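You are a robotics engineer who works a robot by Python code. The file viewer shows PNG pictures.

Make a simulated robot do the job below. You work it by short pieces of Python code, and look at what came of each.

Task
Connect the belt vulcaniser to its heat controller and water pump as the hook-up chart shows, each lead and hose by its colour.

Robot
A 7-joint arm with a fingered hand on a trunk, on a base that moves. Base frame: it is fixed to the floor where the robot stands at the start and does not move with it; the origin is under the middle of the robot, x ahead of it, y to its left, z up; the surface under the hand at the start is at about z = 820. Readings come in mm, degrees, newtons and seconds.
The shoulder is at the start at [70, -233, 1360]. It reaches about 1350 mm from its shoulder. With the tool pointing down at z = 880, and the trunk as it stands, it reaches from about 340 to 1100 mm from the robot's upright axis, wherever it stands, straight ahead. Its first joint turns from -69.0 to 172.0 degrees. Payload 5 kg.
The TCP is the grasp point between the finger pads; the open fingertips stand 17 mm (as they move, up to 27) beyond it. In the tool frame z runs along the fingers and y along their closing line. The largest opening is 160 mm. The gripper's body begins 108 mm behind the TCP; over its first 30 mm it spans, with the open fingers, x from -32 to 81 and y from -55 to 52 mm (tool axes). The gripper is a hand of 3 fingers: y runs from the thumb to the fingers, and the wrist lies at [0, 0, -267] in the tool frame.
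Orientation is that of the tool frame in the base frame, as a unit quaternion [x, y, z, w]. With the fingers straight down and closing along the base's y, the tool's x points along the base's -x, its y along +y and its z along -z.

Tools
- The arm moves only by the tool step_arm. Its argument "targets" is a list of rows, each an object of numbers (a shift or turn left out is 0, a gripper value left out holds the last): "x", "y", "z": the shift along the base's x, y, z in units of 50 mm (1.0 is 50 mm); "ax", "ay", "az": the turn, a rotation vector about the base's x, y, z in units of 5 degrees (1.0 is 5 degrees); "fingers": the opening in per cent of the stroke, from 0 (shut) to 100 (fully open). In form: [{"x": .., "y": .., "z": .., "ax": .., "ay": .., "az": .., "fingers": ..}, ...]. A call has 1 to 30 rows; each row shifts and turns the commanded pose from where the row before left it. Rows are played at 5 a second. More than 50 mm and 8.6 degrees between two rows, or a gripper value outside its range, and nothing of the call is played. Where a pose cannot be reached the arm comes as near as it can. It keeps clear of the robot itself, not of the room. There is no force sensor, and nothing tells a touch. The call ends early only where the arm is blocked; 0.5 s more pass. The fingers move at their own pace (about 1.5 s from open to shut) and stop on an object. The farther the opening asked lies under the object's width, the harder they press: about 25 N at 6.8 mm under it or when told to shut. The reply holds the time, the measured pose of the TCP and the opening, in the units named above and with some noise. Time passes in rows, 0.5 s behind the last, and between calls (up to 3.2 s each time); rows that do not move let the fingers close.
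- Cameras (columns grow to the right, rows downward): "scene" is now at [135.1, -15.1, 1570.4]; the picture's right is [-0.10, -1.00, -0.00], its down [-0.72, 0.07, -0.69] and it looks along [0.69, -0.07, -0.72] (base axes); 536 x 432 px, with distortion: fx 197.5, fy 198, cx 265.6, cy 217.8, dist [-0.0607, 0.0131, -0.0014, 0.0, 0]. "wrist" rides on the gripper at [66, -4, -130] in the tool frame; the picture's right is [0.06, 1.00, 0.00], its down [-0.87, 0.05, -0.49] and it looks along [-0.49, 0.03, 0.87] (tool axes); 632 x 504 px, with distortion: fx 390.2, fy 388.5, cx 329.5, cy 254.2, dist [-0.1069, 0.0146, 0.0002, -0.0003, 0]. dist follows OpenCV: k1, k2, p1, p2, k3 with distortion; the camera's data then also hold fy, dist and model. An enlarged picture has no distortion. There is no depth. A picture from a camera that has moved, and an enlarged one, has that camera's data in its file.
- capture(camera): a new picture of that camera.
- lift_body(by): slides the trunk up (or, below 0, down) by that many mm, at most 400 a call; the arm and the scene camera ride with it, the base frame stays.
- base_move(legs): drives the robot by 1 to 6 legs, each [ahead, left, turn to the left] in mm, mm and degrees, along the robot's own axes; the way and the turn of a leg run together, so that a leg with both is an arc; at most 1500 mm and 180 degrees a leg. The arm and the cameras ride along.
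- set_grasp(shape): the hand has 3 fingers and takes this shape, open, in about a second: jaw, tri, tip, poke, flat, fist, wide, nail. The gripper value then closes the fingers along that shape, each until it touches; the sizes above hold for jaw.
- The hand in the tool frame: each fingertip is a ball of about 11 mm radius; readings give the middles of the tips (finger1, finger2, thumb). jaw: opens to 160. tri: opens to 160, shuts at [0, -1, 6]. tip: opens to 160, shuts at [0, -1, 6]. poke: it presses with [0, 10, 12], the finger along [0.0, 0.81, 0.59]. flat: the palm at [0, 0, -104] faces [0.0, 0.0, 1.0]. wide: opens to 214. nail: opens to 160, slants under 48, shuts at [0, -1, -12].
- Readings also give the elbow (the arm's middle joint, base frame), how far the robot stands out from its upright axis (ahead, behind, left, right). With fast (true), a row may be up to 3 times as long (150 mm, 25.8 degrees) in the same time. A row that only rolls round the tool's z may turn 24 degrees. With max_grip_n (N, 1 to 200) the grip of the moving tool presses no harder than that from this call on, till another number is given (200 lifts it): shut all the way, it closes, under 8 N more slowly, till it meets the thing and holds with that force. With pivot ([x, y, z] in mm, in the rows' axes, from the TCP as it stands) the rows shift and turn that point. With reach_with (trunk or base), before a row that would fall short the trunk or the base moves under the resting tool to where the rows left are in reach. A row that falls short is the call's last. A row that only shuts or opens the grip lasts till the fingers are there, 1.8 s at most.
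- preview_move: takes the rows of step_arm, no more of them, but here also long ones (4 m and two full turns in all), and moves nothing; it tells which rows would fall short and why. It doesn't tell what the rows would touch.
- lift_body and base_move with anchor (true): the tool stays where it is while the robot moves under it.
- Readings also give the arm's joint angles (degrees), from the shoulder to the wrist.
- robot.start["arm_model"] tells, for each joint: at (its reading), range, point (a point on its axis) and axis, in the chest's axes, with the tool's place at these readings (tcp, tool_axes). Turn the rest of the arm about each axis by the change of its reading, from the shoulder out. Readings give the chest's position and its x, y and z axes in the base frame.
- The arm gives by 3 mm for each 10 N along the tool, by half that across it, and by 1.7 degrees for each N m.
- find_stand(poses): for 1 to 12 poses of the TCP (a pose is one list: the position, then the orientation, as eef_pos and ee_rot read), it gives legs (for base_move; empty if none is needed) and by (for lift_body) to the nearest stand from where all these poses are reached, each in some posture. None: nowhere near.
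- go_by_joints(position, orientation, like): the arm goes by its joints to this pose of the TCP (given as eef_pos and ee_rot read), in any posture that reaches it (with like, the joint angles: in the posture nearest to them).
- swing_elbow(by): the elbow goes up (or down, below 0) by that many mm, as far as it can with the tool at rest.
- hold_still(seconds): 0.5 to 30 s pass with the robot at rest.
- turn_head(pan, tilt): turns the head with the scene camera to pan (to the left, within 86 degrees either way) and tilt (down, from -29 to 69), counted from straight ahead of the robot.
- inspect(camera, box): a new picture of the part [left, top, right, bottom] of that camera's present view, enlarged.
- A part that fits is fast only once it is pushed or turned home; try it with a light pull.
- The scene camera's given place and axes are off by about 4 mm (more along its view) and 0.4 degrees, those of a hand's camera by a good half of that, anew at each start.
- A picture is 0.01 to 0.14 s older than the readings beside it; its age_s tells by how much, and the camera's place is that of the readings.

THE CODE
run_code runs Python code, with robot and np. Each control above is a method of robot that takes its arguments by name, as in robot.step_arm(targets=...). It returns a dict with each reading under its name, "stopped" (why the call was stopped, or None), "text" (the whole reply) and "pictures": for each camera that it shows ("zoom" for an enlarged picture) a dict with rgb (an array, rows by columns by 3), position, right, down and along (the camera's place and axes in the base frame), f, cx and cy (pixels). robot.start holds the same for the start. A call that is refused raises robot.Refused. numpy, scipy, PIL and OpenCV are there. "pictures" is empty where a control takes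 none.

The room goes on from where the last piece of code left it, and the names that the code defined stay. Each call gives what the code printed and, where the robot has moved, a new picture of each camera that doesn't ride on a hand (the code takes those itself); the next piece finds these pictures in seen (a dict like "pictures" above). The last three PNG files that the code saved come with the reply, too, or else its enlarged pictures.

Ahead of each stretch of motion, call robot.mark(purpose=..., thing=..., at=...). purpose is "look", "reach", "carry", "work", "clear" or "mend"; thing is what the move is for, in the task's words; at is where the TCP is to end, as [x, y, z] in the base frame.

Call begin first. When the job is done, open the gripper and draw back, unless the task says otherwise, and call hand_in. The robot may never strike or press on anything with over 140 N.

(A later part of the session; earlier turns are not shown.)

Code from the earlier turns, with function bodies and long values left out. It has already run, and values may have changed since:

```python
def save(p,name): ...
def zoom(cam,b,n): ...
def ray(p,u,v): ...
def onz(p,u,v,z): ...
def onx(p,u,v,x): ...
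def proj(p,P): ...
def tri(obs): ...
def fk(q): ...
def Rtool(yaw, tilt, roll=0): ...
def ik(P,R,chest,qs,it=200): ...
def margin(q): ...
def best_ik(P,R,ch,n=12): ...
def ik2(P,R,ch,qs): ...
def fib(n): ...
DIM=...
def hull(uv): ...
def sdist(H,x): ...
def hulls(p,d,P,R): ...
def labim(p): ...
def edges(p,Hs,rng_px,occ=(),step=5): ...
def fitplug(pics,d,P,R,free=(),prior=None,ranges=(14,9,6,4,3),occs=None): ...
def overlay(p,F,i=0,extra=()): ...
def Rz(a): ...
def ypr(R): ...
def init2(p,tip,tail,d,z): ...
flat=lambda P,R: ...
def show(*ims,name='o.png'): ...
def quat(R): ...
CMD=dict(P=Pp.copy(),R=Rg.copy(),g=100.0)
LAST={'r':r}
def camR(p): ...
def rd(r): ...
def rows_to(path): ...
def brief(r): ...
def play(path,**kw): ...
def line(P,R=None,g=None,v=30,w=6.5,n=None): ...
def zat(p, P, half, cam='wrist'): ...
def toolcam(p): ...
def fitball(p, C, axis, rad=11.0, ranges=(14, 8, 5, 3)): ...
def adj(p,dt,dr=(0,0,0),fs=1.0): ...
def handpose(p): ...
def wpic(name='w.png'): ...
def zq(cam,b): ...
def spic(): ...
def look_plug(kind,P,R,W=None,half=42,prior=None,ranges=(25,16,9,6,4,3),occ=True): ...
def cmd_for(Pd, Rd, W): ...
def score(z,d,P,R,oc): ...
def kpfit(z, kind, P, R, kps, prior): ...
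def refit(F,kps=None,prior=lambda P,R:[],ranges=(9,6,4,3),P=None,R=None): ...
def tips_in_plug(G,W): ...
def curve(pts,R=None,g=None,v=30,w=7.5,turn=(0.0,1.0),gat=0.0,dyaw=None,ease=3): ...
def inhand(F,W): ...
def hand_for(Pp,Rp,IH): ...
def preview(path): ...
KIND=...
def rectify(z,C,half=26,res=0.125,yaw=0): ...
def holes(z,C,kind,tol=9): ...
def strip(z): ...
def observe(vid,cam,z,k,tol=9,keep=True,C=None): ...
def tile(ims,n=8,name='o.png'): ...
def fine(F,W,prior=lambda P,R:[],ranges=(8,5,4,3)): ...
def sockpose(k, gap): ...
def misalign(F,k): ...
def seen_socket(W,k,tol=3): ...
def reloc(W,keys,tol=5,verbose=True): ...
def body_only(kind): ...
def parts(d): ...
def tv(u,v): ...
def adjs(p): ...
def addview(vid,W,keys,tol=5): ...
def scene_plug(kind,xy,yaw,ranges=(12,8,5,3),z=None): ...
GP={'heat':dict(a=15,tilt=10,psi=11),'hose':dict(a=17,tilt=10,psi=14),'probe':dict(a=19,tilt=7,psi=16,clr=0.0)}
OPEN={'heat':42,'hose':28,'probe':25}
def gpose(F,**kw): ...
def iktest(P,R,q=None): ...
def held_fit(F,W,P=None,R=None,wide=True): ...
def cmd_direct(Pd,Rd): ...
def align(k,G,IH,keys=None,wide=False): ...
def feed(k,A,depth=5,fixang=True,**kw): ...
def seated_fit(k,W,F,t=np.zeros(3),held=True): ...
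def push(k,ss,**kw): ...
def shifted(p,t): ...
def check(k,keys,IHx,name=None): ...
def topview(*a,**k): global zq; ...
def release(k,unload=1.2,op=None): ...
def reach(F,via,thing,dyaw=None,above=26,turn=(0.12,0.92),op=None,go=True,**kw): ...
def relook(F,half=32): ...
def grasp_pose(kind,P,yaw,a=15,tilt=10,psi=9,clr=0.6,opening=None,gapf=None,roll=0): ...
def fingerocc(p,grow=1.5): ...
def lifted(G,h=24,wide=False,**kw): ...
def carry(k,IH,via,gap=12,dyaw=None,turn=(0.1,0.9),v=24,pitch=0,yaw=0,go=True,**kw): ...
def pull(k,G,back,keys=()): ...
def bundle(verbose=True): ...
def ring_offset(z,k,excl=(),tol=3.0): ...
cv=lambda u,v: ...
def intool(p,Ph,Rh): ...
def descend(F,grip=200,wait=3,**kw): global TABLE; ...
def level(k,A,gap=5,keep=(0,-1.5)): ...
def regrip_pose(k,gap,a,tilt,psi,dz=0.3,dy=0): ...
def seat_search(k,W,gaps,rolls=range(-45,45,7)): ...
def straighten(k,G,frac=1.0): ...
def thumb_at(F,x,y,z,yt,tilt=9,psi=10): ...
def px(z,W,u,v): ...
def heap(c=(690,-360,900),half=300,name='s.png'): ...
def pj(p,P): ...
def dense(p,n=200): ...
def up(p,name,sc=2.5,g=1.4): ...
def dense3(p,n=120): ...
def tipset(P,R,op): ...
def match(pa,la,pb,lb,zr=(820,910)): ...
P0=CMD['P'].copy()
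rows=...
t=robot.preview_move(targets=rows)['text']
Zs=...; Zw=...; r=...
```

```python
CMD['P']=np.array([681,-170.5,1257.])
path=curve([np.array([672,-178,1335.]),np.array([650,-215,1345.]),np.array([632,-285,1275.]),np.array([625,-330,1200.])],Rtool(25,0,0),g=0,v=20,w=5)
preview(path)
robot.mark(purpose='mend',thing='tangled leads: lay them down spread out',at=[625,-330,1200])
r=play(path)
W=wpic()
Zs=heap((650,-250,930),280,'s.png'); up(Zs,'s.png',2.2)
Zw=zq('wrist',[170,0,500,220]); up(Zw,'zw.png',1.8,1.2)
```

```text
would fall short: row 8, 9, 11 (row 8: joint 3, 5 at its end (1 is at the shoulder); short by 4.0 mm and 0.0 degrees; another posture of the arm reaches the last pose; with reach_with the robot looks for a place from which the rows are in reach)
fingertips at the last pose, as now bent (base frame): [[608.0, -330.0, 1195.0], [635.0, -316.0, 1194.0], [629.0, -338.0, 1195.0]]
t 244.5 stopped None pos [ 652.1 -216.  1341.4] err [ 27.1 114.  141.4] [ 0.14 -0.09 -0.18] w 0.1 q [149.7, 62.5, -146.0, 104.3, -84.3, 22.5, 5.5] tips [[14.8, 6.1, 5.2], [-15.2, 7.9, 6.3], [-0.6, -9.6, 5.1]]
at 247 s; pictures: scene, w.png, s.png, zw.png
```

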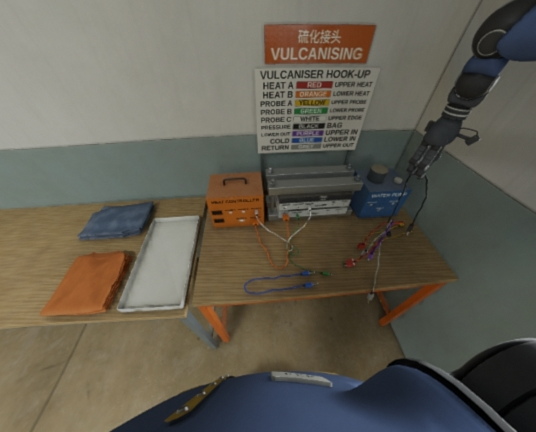

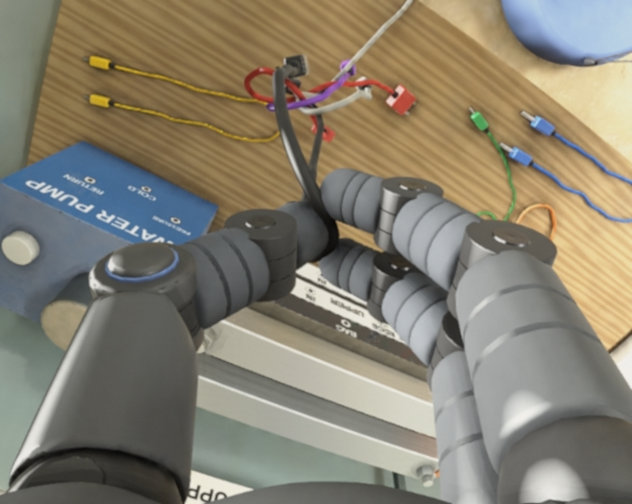

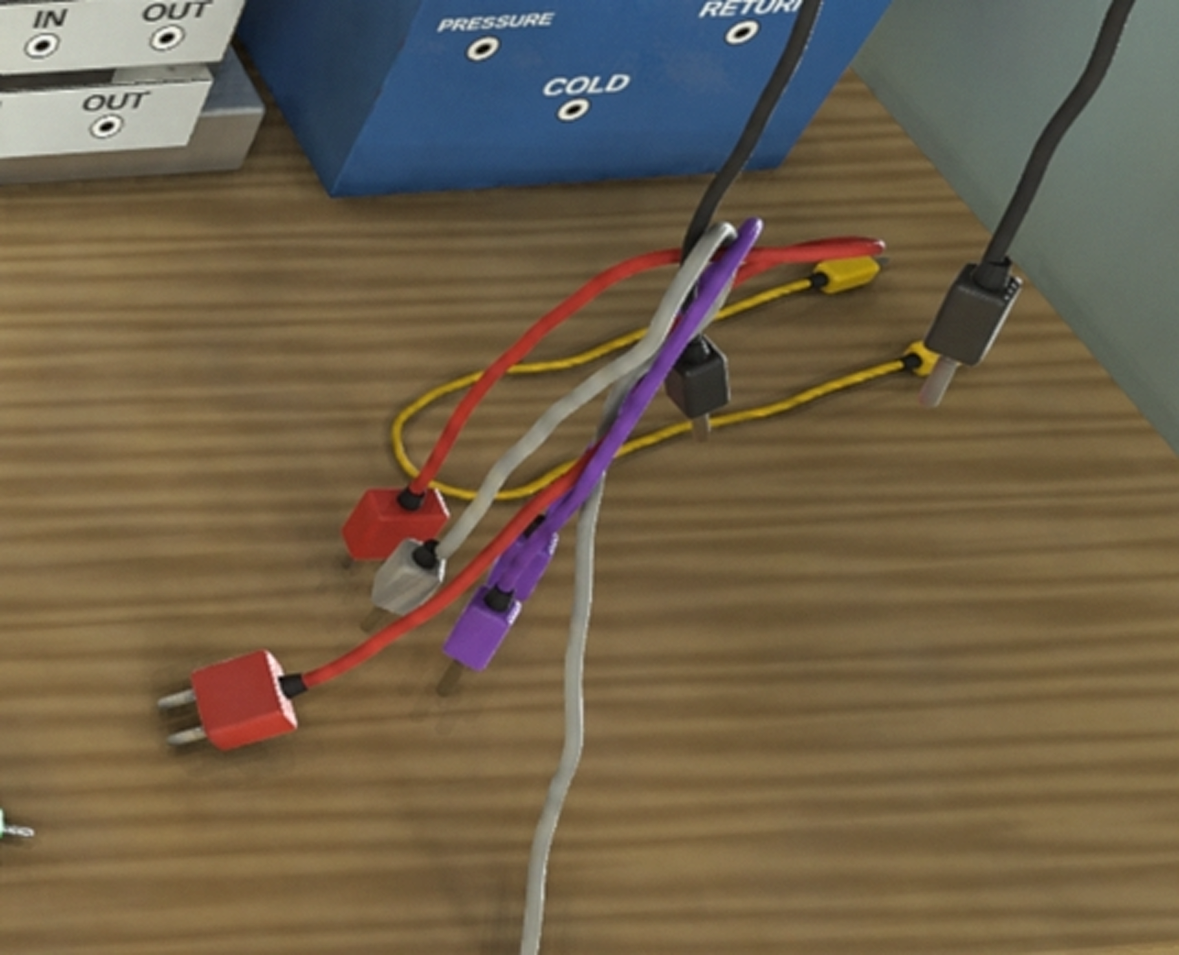

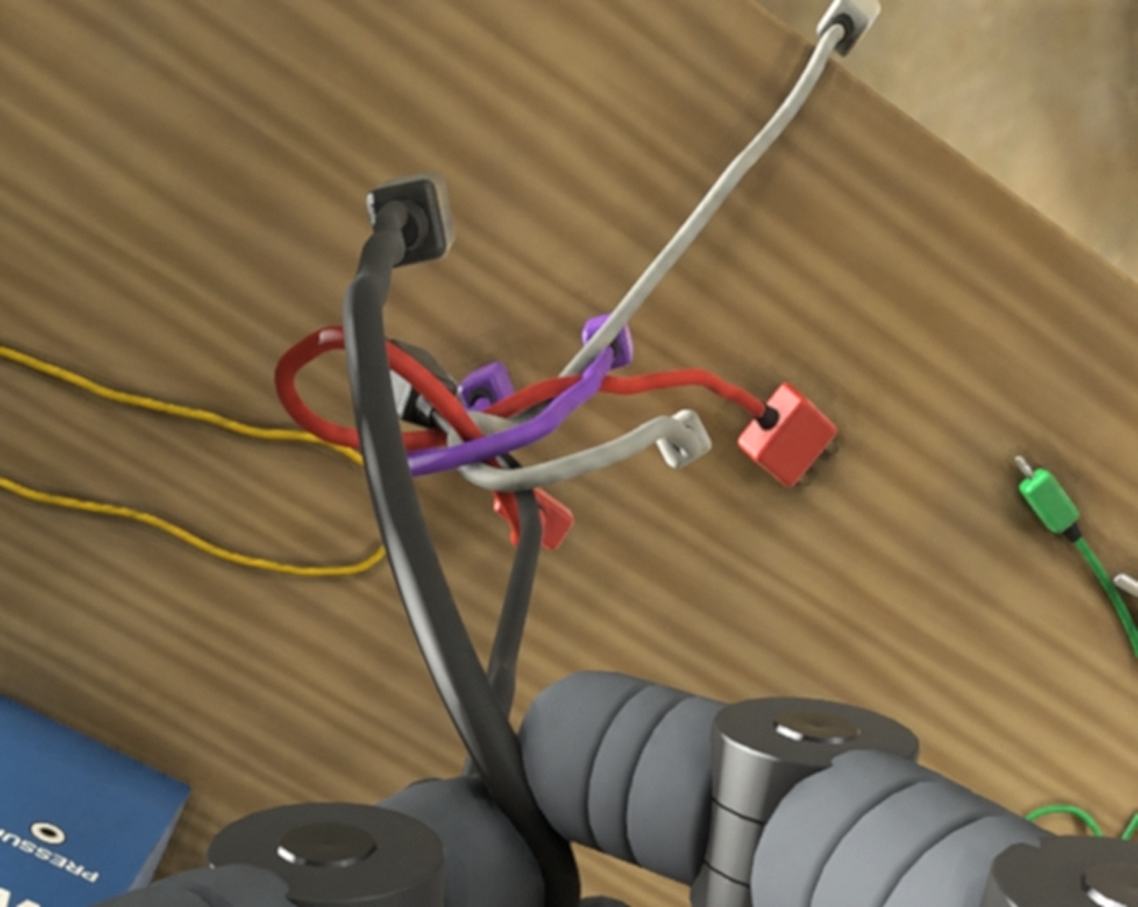

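```python
def pv(path):
    import io,contextlib
    b=io.StringIO()
    with contextlib.redirect_stdout(b): preview(path)
    t=b.getvalue(); print(t.split('\n')[0][:260]); return t.startswith('every')
CMD['P']=np.array([651.5,-215.5,1342.])
path=curve([np.array([675,-265,1290.]),np.array([680,-335,1200.])],Rtool(25,0,0),g=0,v=20,w=5)
if pv(path):
    robot.mark(purpose='mend',thing='tangled leads: lay them down spread out',at=[680,-335,1200])
    r=play(path)
    W=wpic()
    Zs=heap((650,-250,930),280,'s.png'); up(Zs,'s.png',2.2)
    Zw=zq('wrist',[170,0,500,220]); up(Zw,'zw.png',1.8,1.2)
```

```text
every row is in reach
t 254.3 stopped None pos [ 677.4 -334.5 1202.7] err [-2.6  0.5  2.7] [ 0.15 -0.67 -0.18] w 0.1 q [133.6, 69.7, -141.1, 91.6, -79.6, 13.2, -8.1] tips [[14.8, 6.1, 5.2], [-15.2, 7.9, 6.3], [-0.6, -9.6, 5.1]]
at 255 s; pictures: scene, w.png, s.png, zw.png
```

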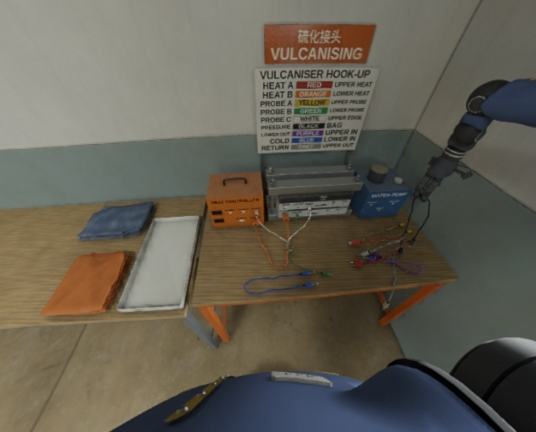

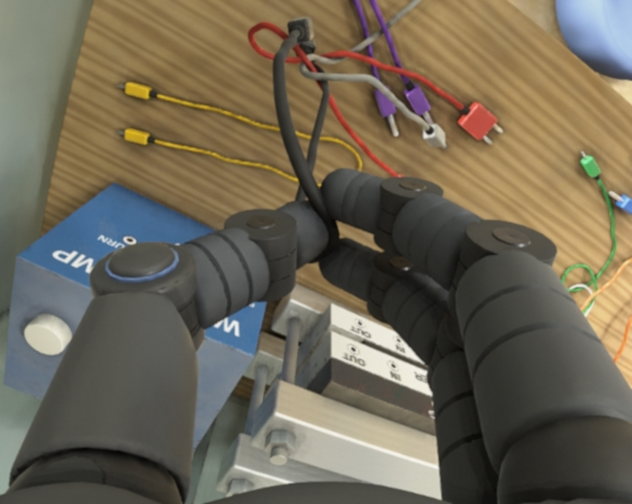

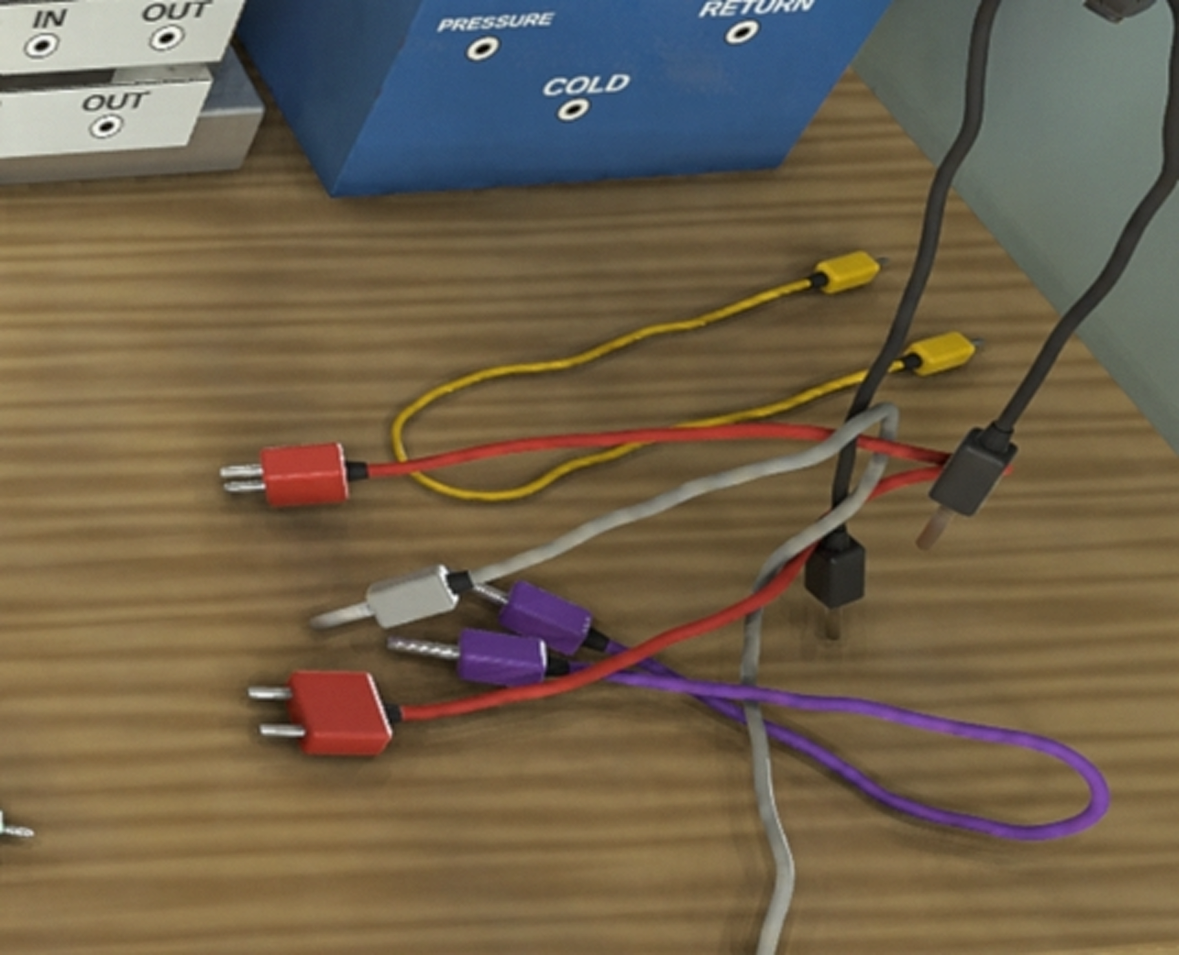

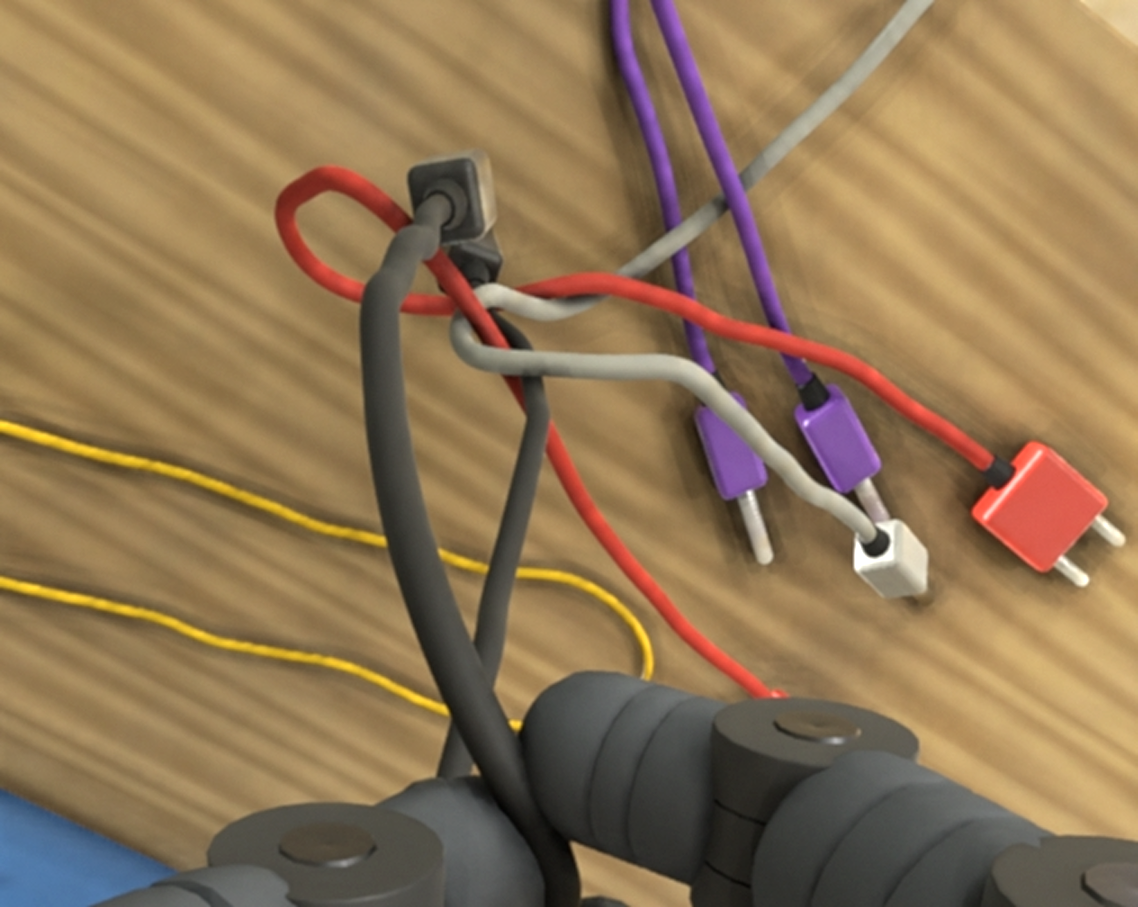

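```python
def tr2(pa,a,pb,b):
    A=[];B=[]
    for p,(u,v) in ((pa,a),(pb,b)):
        o=np.array(p['position'],float); d=np.ravel(onz(p,u,v,800))-o; d/=np.linalg.norm(d)
        M=np.eye(3)-np.outer(d,d); A.append(M); B.append(M@o)
    return np.linalg.lstsq(np.vstack(A),np.hstack(B),rcond=None)[0]
for n,a,b in [('K2 neck',(478,285),(833,535)),('K1 neck',(440,205),(995,440)),('Gb neck',(876,542),(458,582)),('R1 neck',(998,470),(395,714)),('grey U',(462,340),(888,412)),('P1',(815,392),(558,665)),('P2',(716,378),(598,638)),('R2 neck',(775,700),(368,471))]:
    print(n,np.round(tr2(Zw,np.array(a)/1.8,Zs,np.array(b)/2.2)))
```

```text
K2 neck [ 642. -379.  887.]
K1 neck [ 626. -393.  976.]
Gb neck [ 648. -215.  867.]
R1 neck [ 606. -178.  831.]
grey U [ 653. -374.  961.]
P1 [ 617. -257.  841.]
P2 [ 632. -289.  832.]
R2 neck [ 719. -210.  856.]
at 255 s; pictures: none, as the robot has not moved
```

```python
path=curve([np.array([700,-280,1160.]),np.array([750,-205,1122.])],Rtool(145,0,0),g=0,v=20,w=7.5,turn=(0.15,1.0))
if pv(path):
    robot.mark(purpose='mend',thing='tangled leads: lay them down spread out',at=[750,-205,1122])
    r=play(path)
    W=wpic()
    Zs=heap((690,-250,900),280,'s.png'); up(Zs,'s.png',2.2)
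```

```text
every row is in reach
t 259.0 stopped None pos [ 747.7 -204.8 1122.4] err [-2.3  0.2  0.4] [ 0.28  0.51 -0.28] w 0.1 q [116.8, 59.8, -131.8, 92.8, -71.5, 12.3, -114.6] tips [[14.8, 6.1, 5.2], [-15.2, 7.9, 6.3], [-0.1, -9.9, 4.6]]
at 259 s; pictures: scene, w.png, s.png
```

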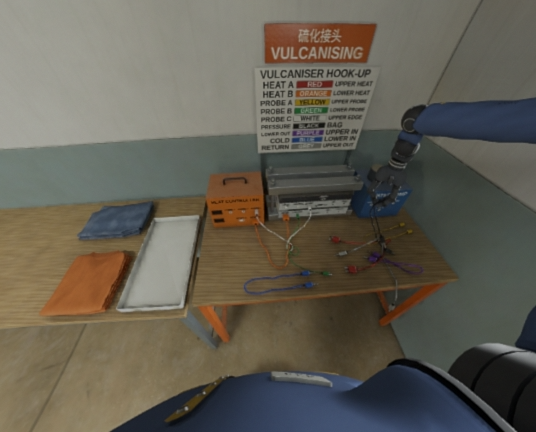

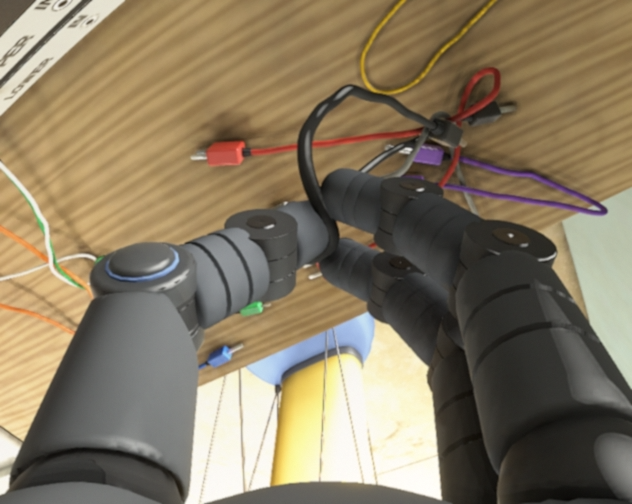

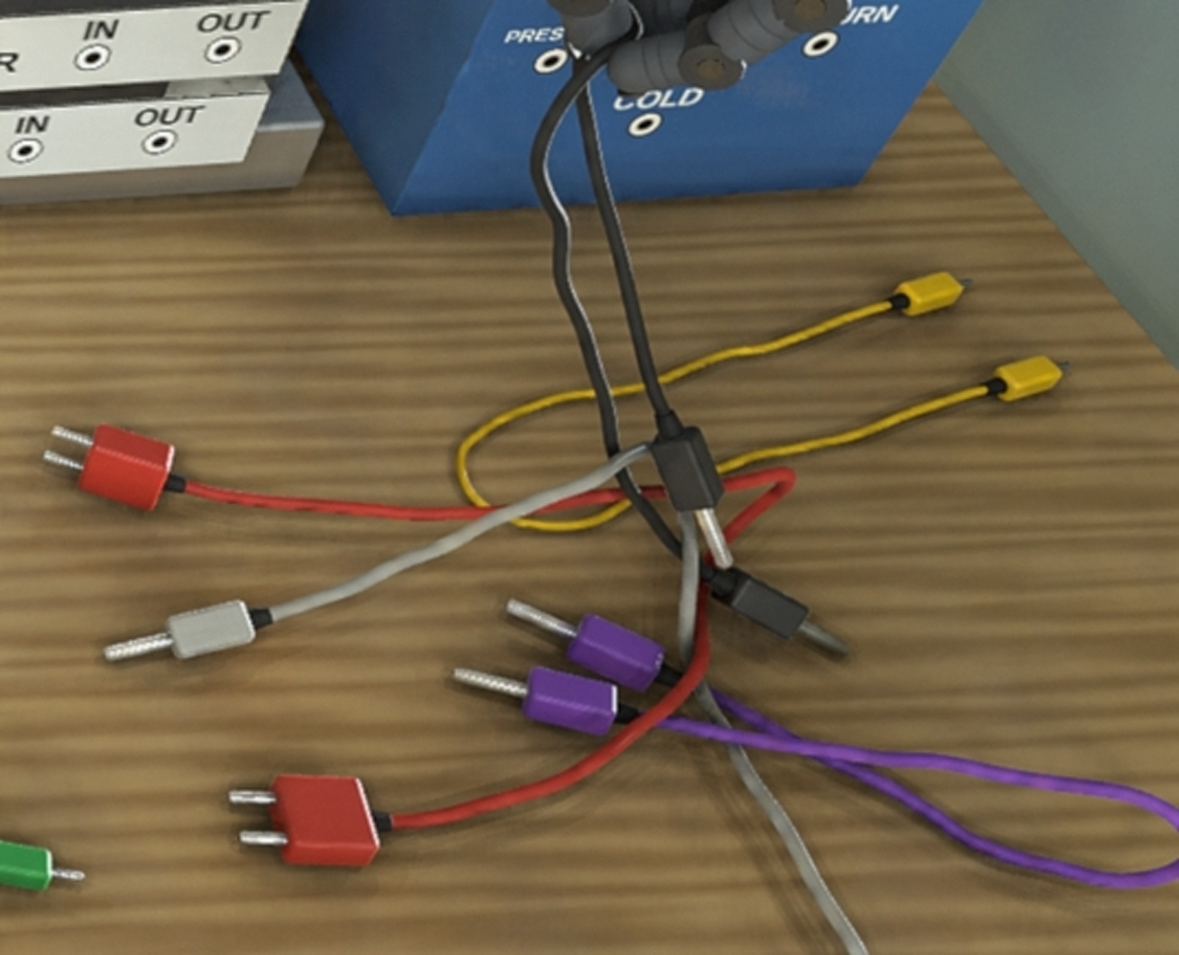

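```python
Zw=zq('wrist',[180,50,540,230]); up(Zw,'zw.png',2,1.1)
print(Zw['rgb'].shape)
for n,a,b in [('K2 neck',(467,118),(722,582)),('K1 neck',(432,124),(668,425)),('R2 neck',(246,152),(176,484)),('bight',(493,71),(790,473))]:
    print(n,np.round(tr2(W,a,Zs,np.array(b)/2.2)))
for n,b in [('Gb',(210,628)),('R1',(325,820)),('R2',(128,466))]:
    print(n,np.round(onz(Zs,b[0]/2.2,b[1]/2.2,830)))
```

```text
(504, 632, 3)
K2 neck [ 668. -324.  846.]
K1 neck [ 703. -282.  921.]
R2 neck [ 756. -106.  836.]
bight [ 704. -359.  875.]
Gb [678. -96. 830.]
R1 [ 581. -109.  830.]
R2 [771. -91. 830.]
at 259 s; pictures: zw.png
```

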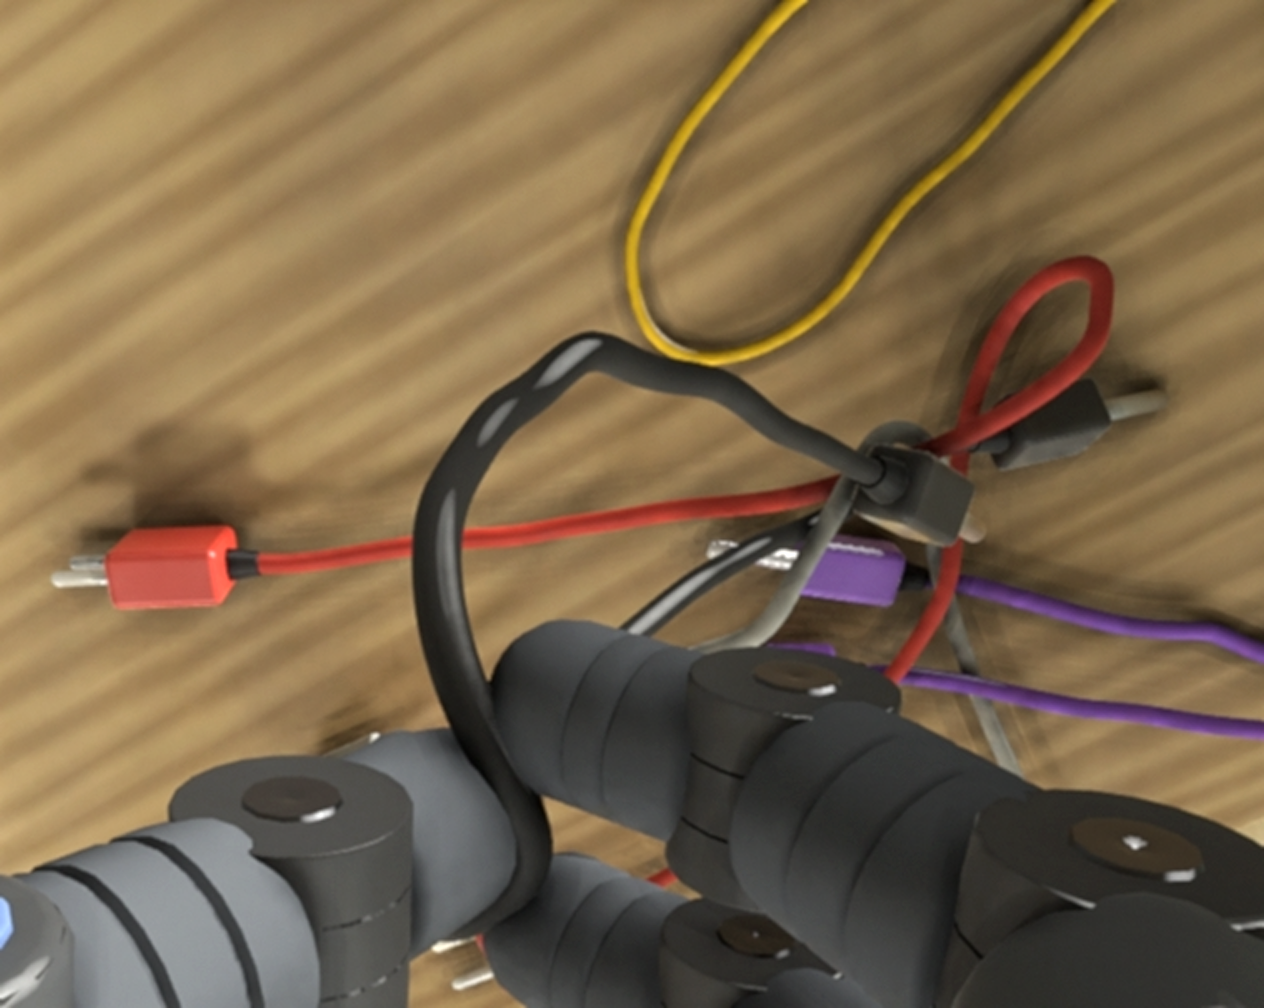

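```python
path=curve([np.array([758,-165,1095.]),np.array([760,-115,1040.])],Rtool(160,-38,0),g=0,v=14,w=7,turn=(0.0,0.8))
if pv(path):
    robot.mark(purpose='mend',thing='tangled leads: lay them down spread out',at=[760,-115,1040])
    r=play(path)
    W=wpic()
    Zs=heap((720,-200,900),280,'s.png'); up(Zs,'s.png',2.2)
```

```text
every row is in reach
t 262.2 stopped None pos [ 757.2 -115.5 1041.2] err [-2.8 -0.5  1.2] [0.34 0.37 0.11] w 0.1 q [99.5, 67.3, -123.0, 117.6, -48.4, -41.7, -120.6] tips [[14.8, 6.1, 5.2], [-15.2, 7.9, 6.3], [-0.1, -9.9, 4.6]]
at 262 s; pictures: scene, w.png, s.png
```

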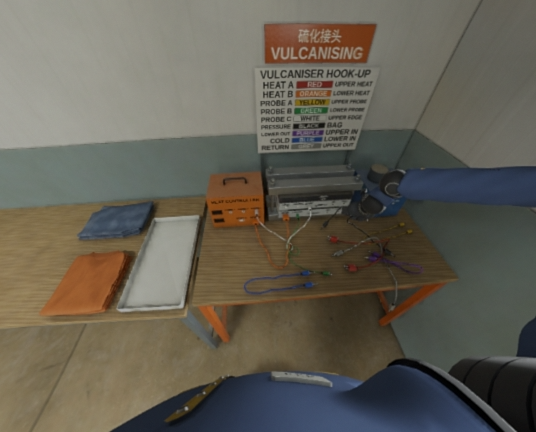

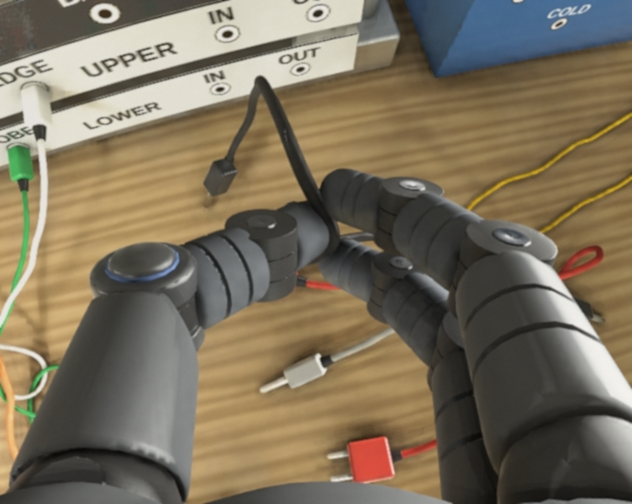

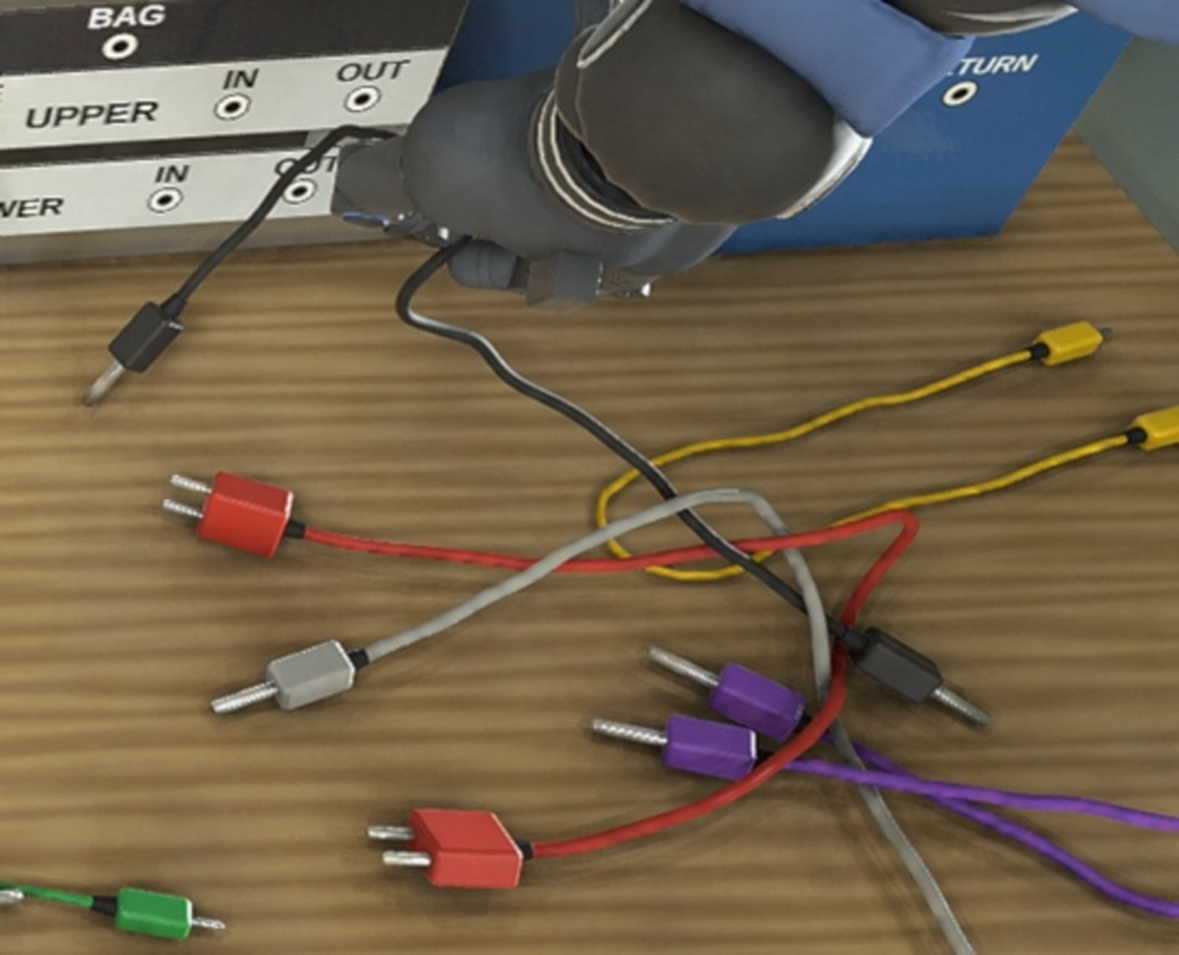

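```python
path=curve([np.array([748,-60,965.]),np.array([738,-25,872.])],Rtool(198,-22,0),g=0,v=18,w=7,turn=(0.0,0.9))
if pv(path):
    robot.mark(purpose='mend',thing='tangled leads: lay them down spread out',at=[738,-25,872])
    r=play(path)
    W=wpic()
    Zs=heap((720,-130,860),280,'s.png'); up(Zs,'s.png',2.2)
```

```text
every row is in reach
t 266.1 stopped None pos [736.1 -26.  875.2] err [-1.9 -1.   3.2] [ 0.08  0.42 -0.03] w 0.1 q [89.8, 59.0, -128.1, 105.8, -32.2, -18.5, -159.6] tips [[14.8, 6.1, 5.2], [-14.3, 6.7, 6.6], [-0.1, -9.9, 4.6]]
at 266 s; pictures: scene, w.png, s.png
```

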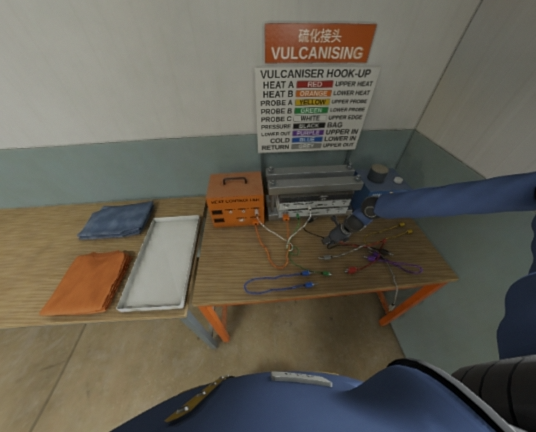

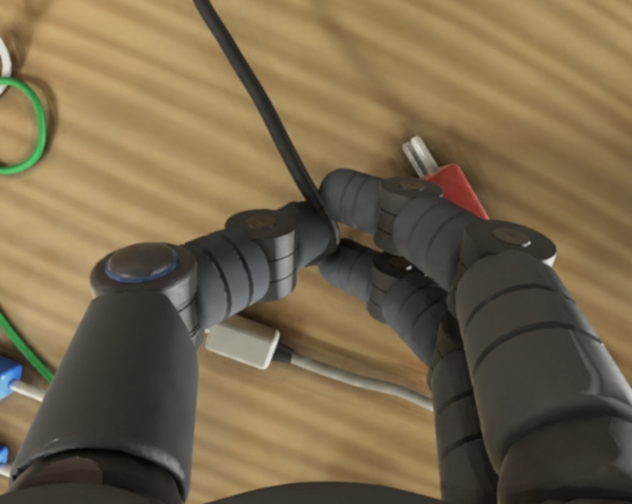

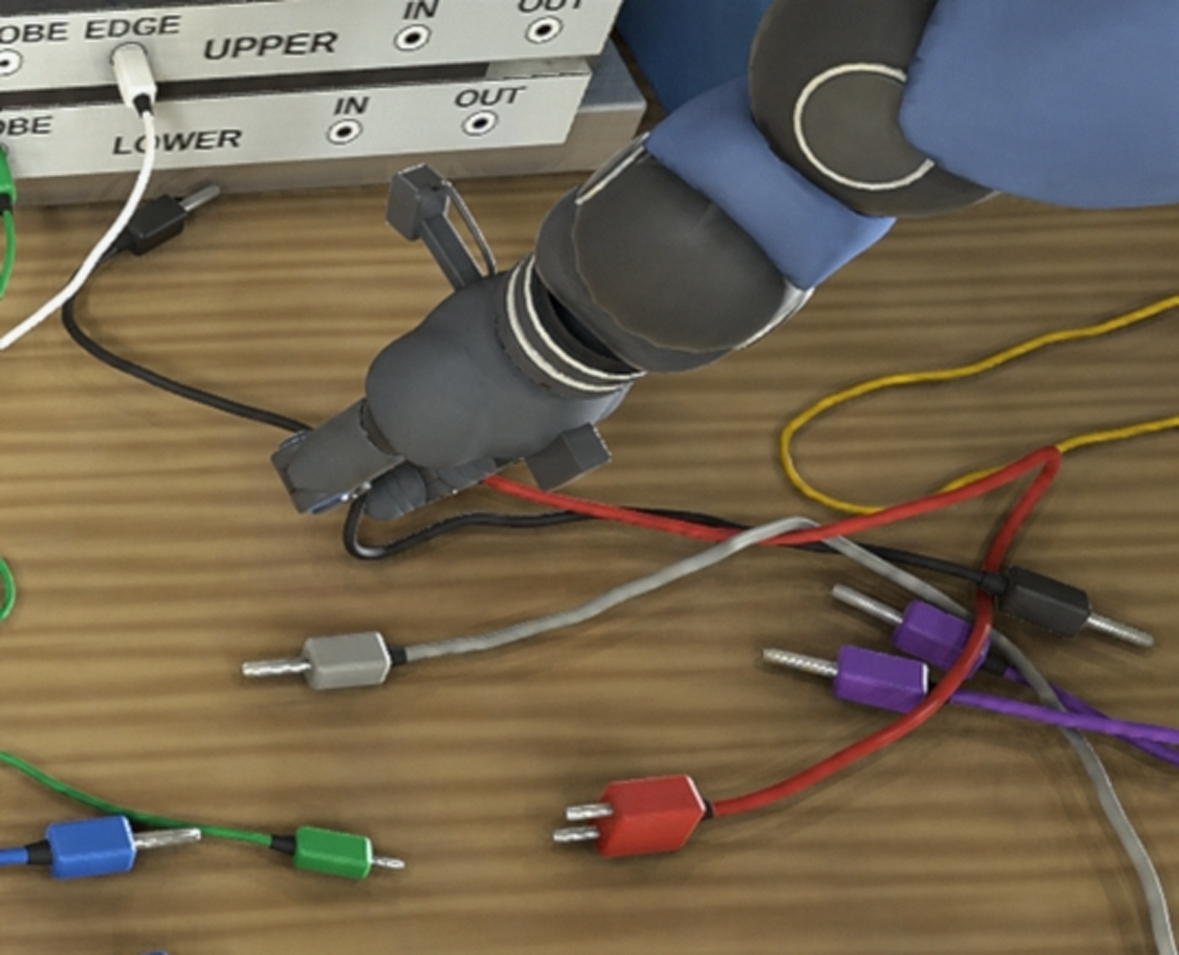

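```python
print(GP,DIM,OPEN,KIND)
P=CMD['P'].copy(); R=CMD['R'].copy()
path=[(P+[0,0,-6],R,0),(P+[0,0,-10],R,18),(P+[0,0,-10],R,18),(P+[0,0,-2],R,18),(P+[-4,0,14],R,18),(P+[-10,-2,36],R,18)]
robot.mark(purpose='clear',thing='black hose',at=[float(x) for x in path[-1][0]])
r=play(path)
W=wpic()
Zs=heap((720,-130,860),280,'s.png'); up(Zs,'s.png',2.2)
```

```text
{'heat': {'a': 16, 'tilt': 10, 'psi': 11, 'clr': 0.6}, 'hose': {'a': 17, 'tilt': 10, 'psi': 14}, 'probe': {'a': 12, 'tilt': 2.5, 'psi': 6, 'clr': -0.2}} {'hose': {'L': 34, 'W': 18, 'H': 18, 'r': 3.3, 'Lp': 29.7, 'rp': 3.0, 'sp': 0, 'Lc': 9.5, 'rc': 4.8, 'rc2': 3.8}, 'heat': {'L': 36, 'W': 34, 'H': 18, 'r': 3.3044441831086035, 'Lp': 18.6852801961217, 'rp': 2.3171822559997386, 'sp': 9.5, 'Lc': 9.5, 'rc': 4.886961945170679, 'rc2': 3.9515219969112225}, 'probe': {'L': 30, 'W': 14, 'H': 14, 'r': 3.3, 'Lp': 13.8, 'rp': 1.75, 'sp': 0, 'Lc': 9.2, 'rc': 4.4, 'rc2': 3.05}} {'heat': 42, 'hose': 28, 'probe': 25} {'PA': 'probe', 'PB': 'probe', 'PC': 'probe', 'HA': 'heat', 'HB': 'heat', 'UH': 'heat', 'UP': 'probe', 'UE': 'probe', 'UI': 'hose', 'UO': 'hose', 'BAG': 'hose', 'LH': 'heat', 'LP': 'probe', 'LI': 'hose', 'LO': 'hose', 'PR': 'hose', 'CO': 'hose', 'RE': 'hose'}
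t 267.8 stopped None pos [725.1 -29.7 909.6] err [-2.9 -2.7  1.6] [ 0.1   0.31 -0.04] w 29.1 q [91.9, 61.3, -127.2, 108.8, -35.1, -18.9, -159.1] tips [[15.0, 24.8, 6.2], [-15.2, 24.9, 5.9], [0.0, -27.1, 5.0]]
at 268 s; pictures: scene, w.png, s.png
```

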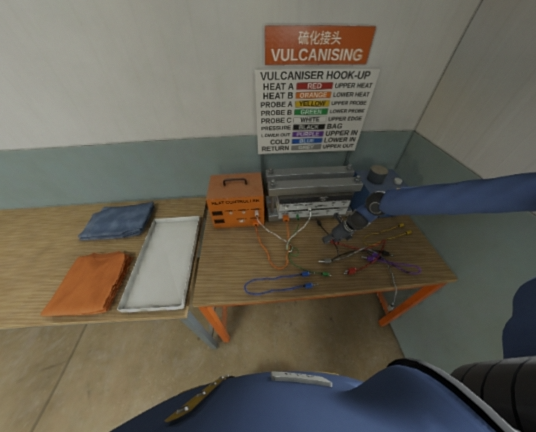

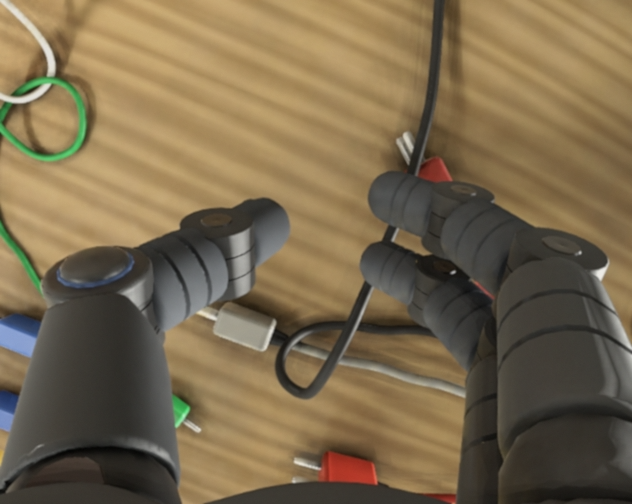

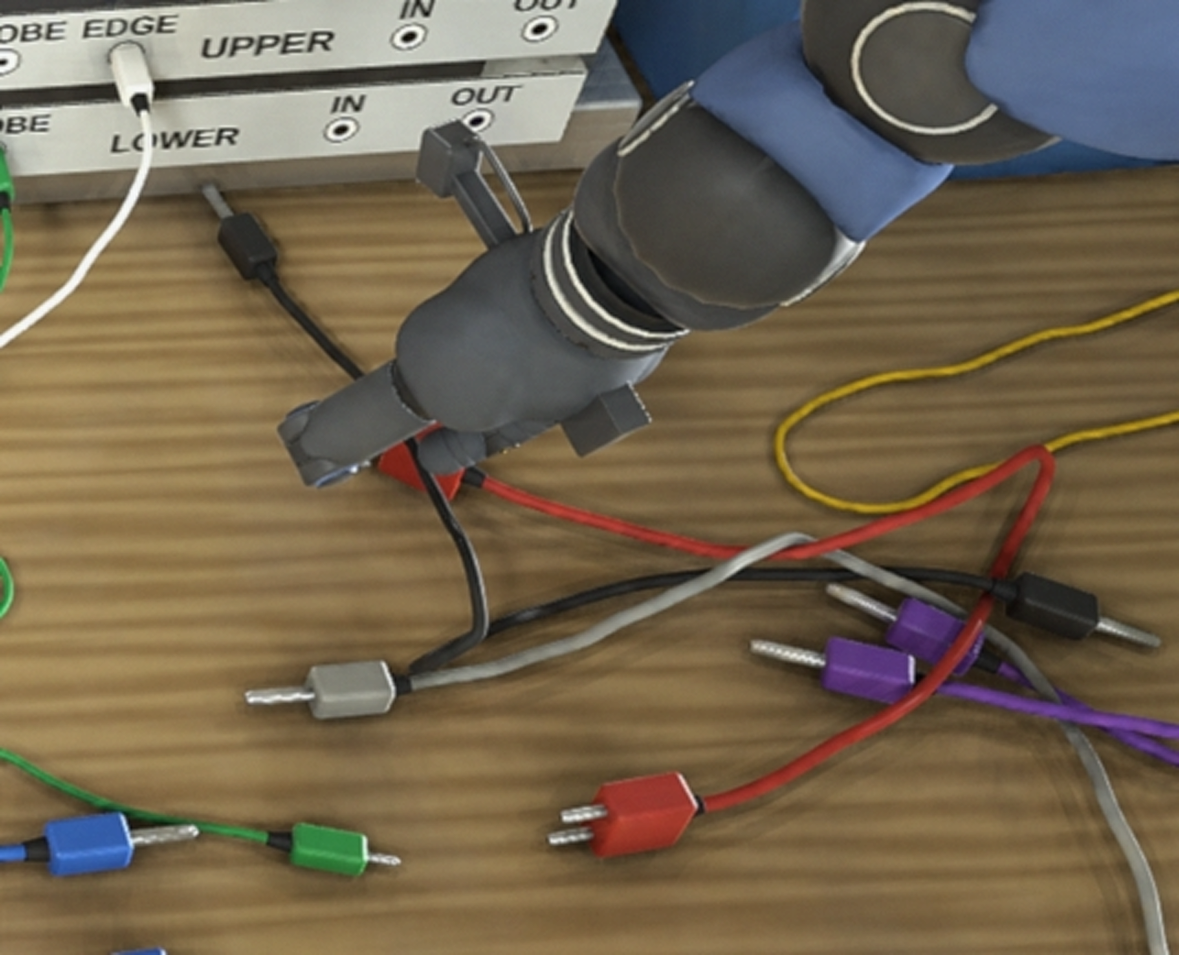

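```python
def S2(l): return np.array(l)/2.2
g3=match(W,[(280,339),(310,350),(350,362),(390,371),(430,382),(462,392)],Zs,S2([(395,685),(440,677),(500,664),(580,637),(660,602),(730,567),(790,540)]))
print('Gb',np.round(g3))
k3=match(W,[(292,341),(320,327),(370,328),(420,331)],Zs,S2([(420,668),(490,632),(560,607),(650,584),(750,574),(860,574)]))
print('root',np.round(k3))
k4=match(W,[(305,393),(340,345),(368,285),(392,230),(420,150),(433,90),(440,10)],Zs,S2([(475,640),(482,600),(466,545),(440,500),(412,445),(355,372),(310,325),(265,272)]),(820,930))
print('K1 leg',np.round(k4))
```

```text
Gb [[ 649.  -26.  828.]
 [ 649.  -46.  830.]
 [ 652.  -72.  832.]
 [ 656.  -96.  834.]
 [ 660. -120.  840.]
 [ 663. -138.  848.]]
root [[ 653.  -33.  834.]
 [ 663.  -48.  820.]
 [ 674.  -77.  822.]
 [ 683. -109.  820.]]
K1 leg [[662. -42. 910.]
 [680. -51. 892.]
 [708. -54. 879.]
 [737. -57. 872.]
 [780. -57. 858.]
 [815. -54. 846.]
 [861. -42. 837.]]
at 268 s; pictures: none, as the robot has not moved
```

```python
cg=np.array([667,-150,854.]); Rg=Rtool(103,-20,0)
Pab=cg-Rg[:,2]*44
path=curve([np.array([708,-45,955.]),np.array([680,-100,945.]),Pab],Rg,g=14,v=20,w=7.5,turn=(0.1,0.95))
if pv(path):
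    robot.mark(purpose='mend',thing='grey hose: take its end off the red lead',at=[float(x) for x in cg])
    Wprev=W
    r=play(path)
    W=wpic()
    Zs=heap((720,-130,860),280,'s.png'); up(Zs,'s.png',2.2)
```

```text
every row is in reach
t 272.0 stopped None pos [ 661.3 -136.3  897. ] err [-2.31 -0.96  1.65] [0.72 0.17 0.1 ] w 22.1 q [85.8, 56.2, -118.6, 104.1, -70.7, -25.9, -53.5] tips [[14.8, 22.6, 7.1], [-15.8, 20.4, 6.0], [0.3, -22.8, 5.3]]
at 272 s; pictures: scene, w.png, s.png
```

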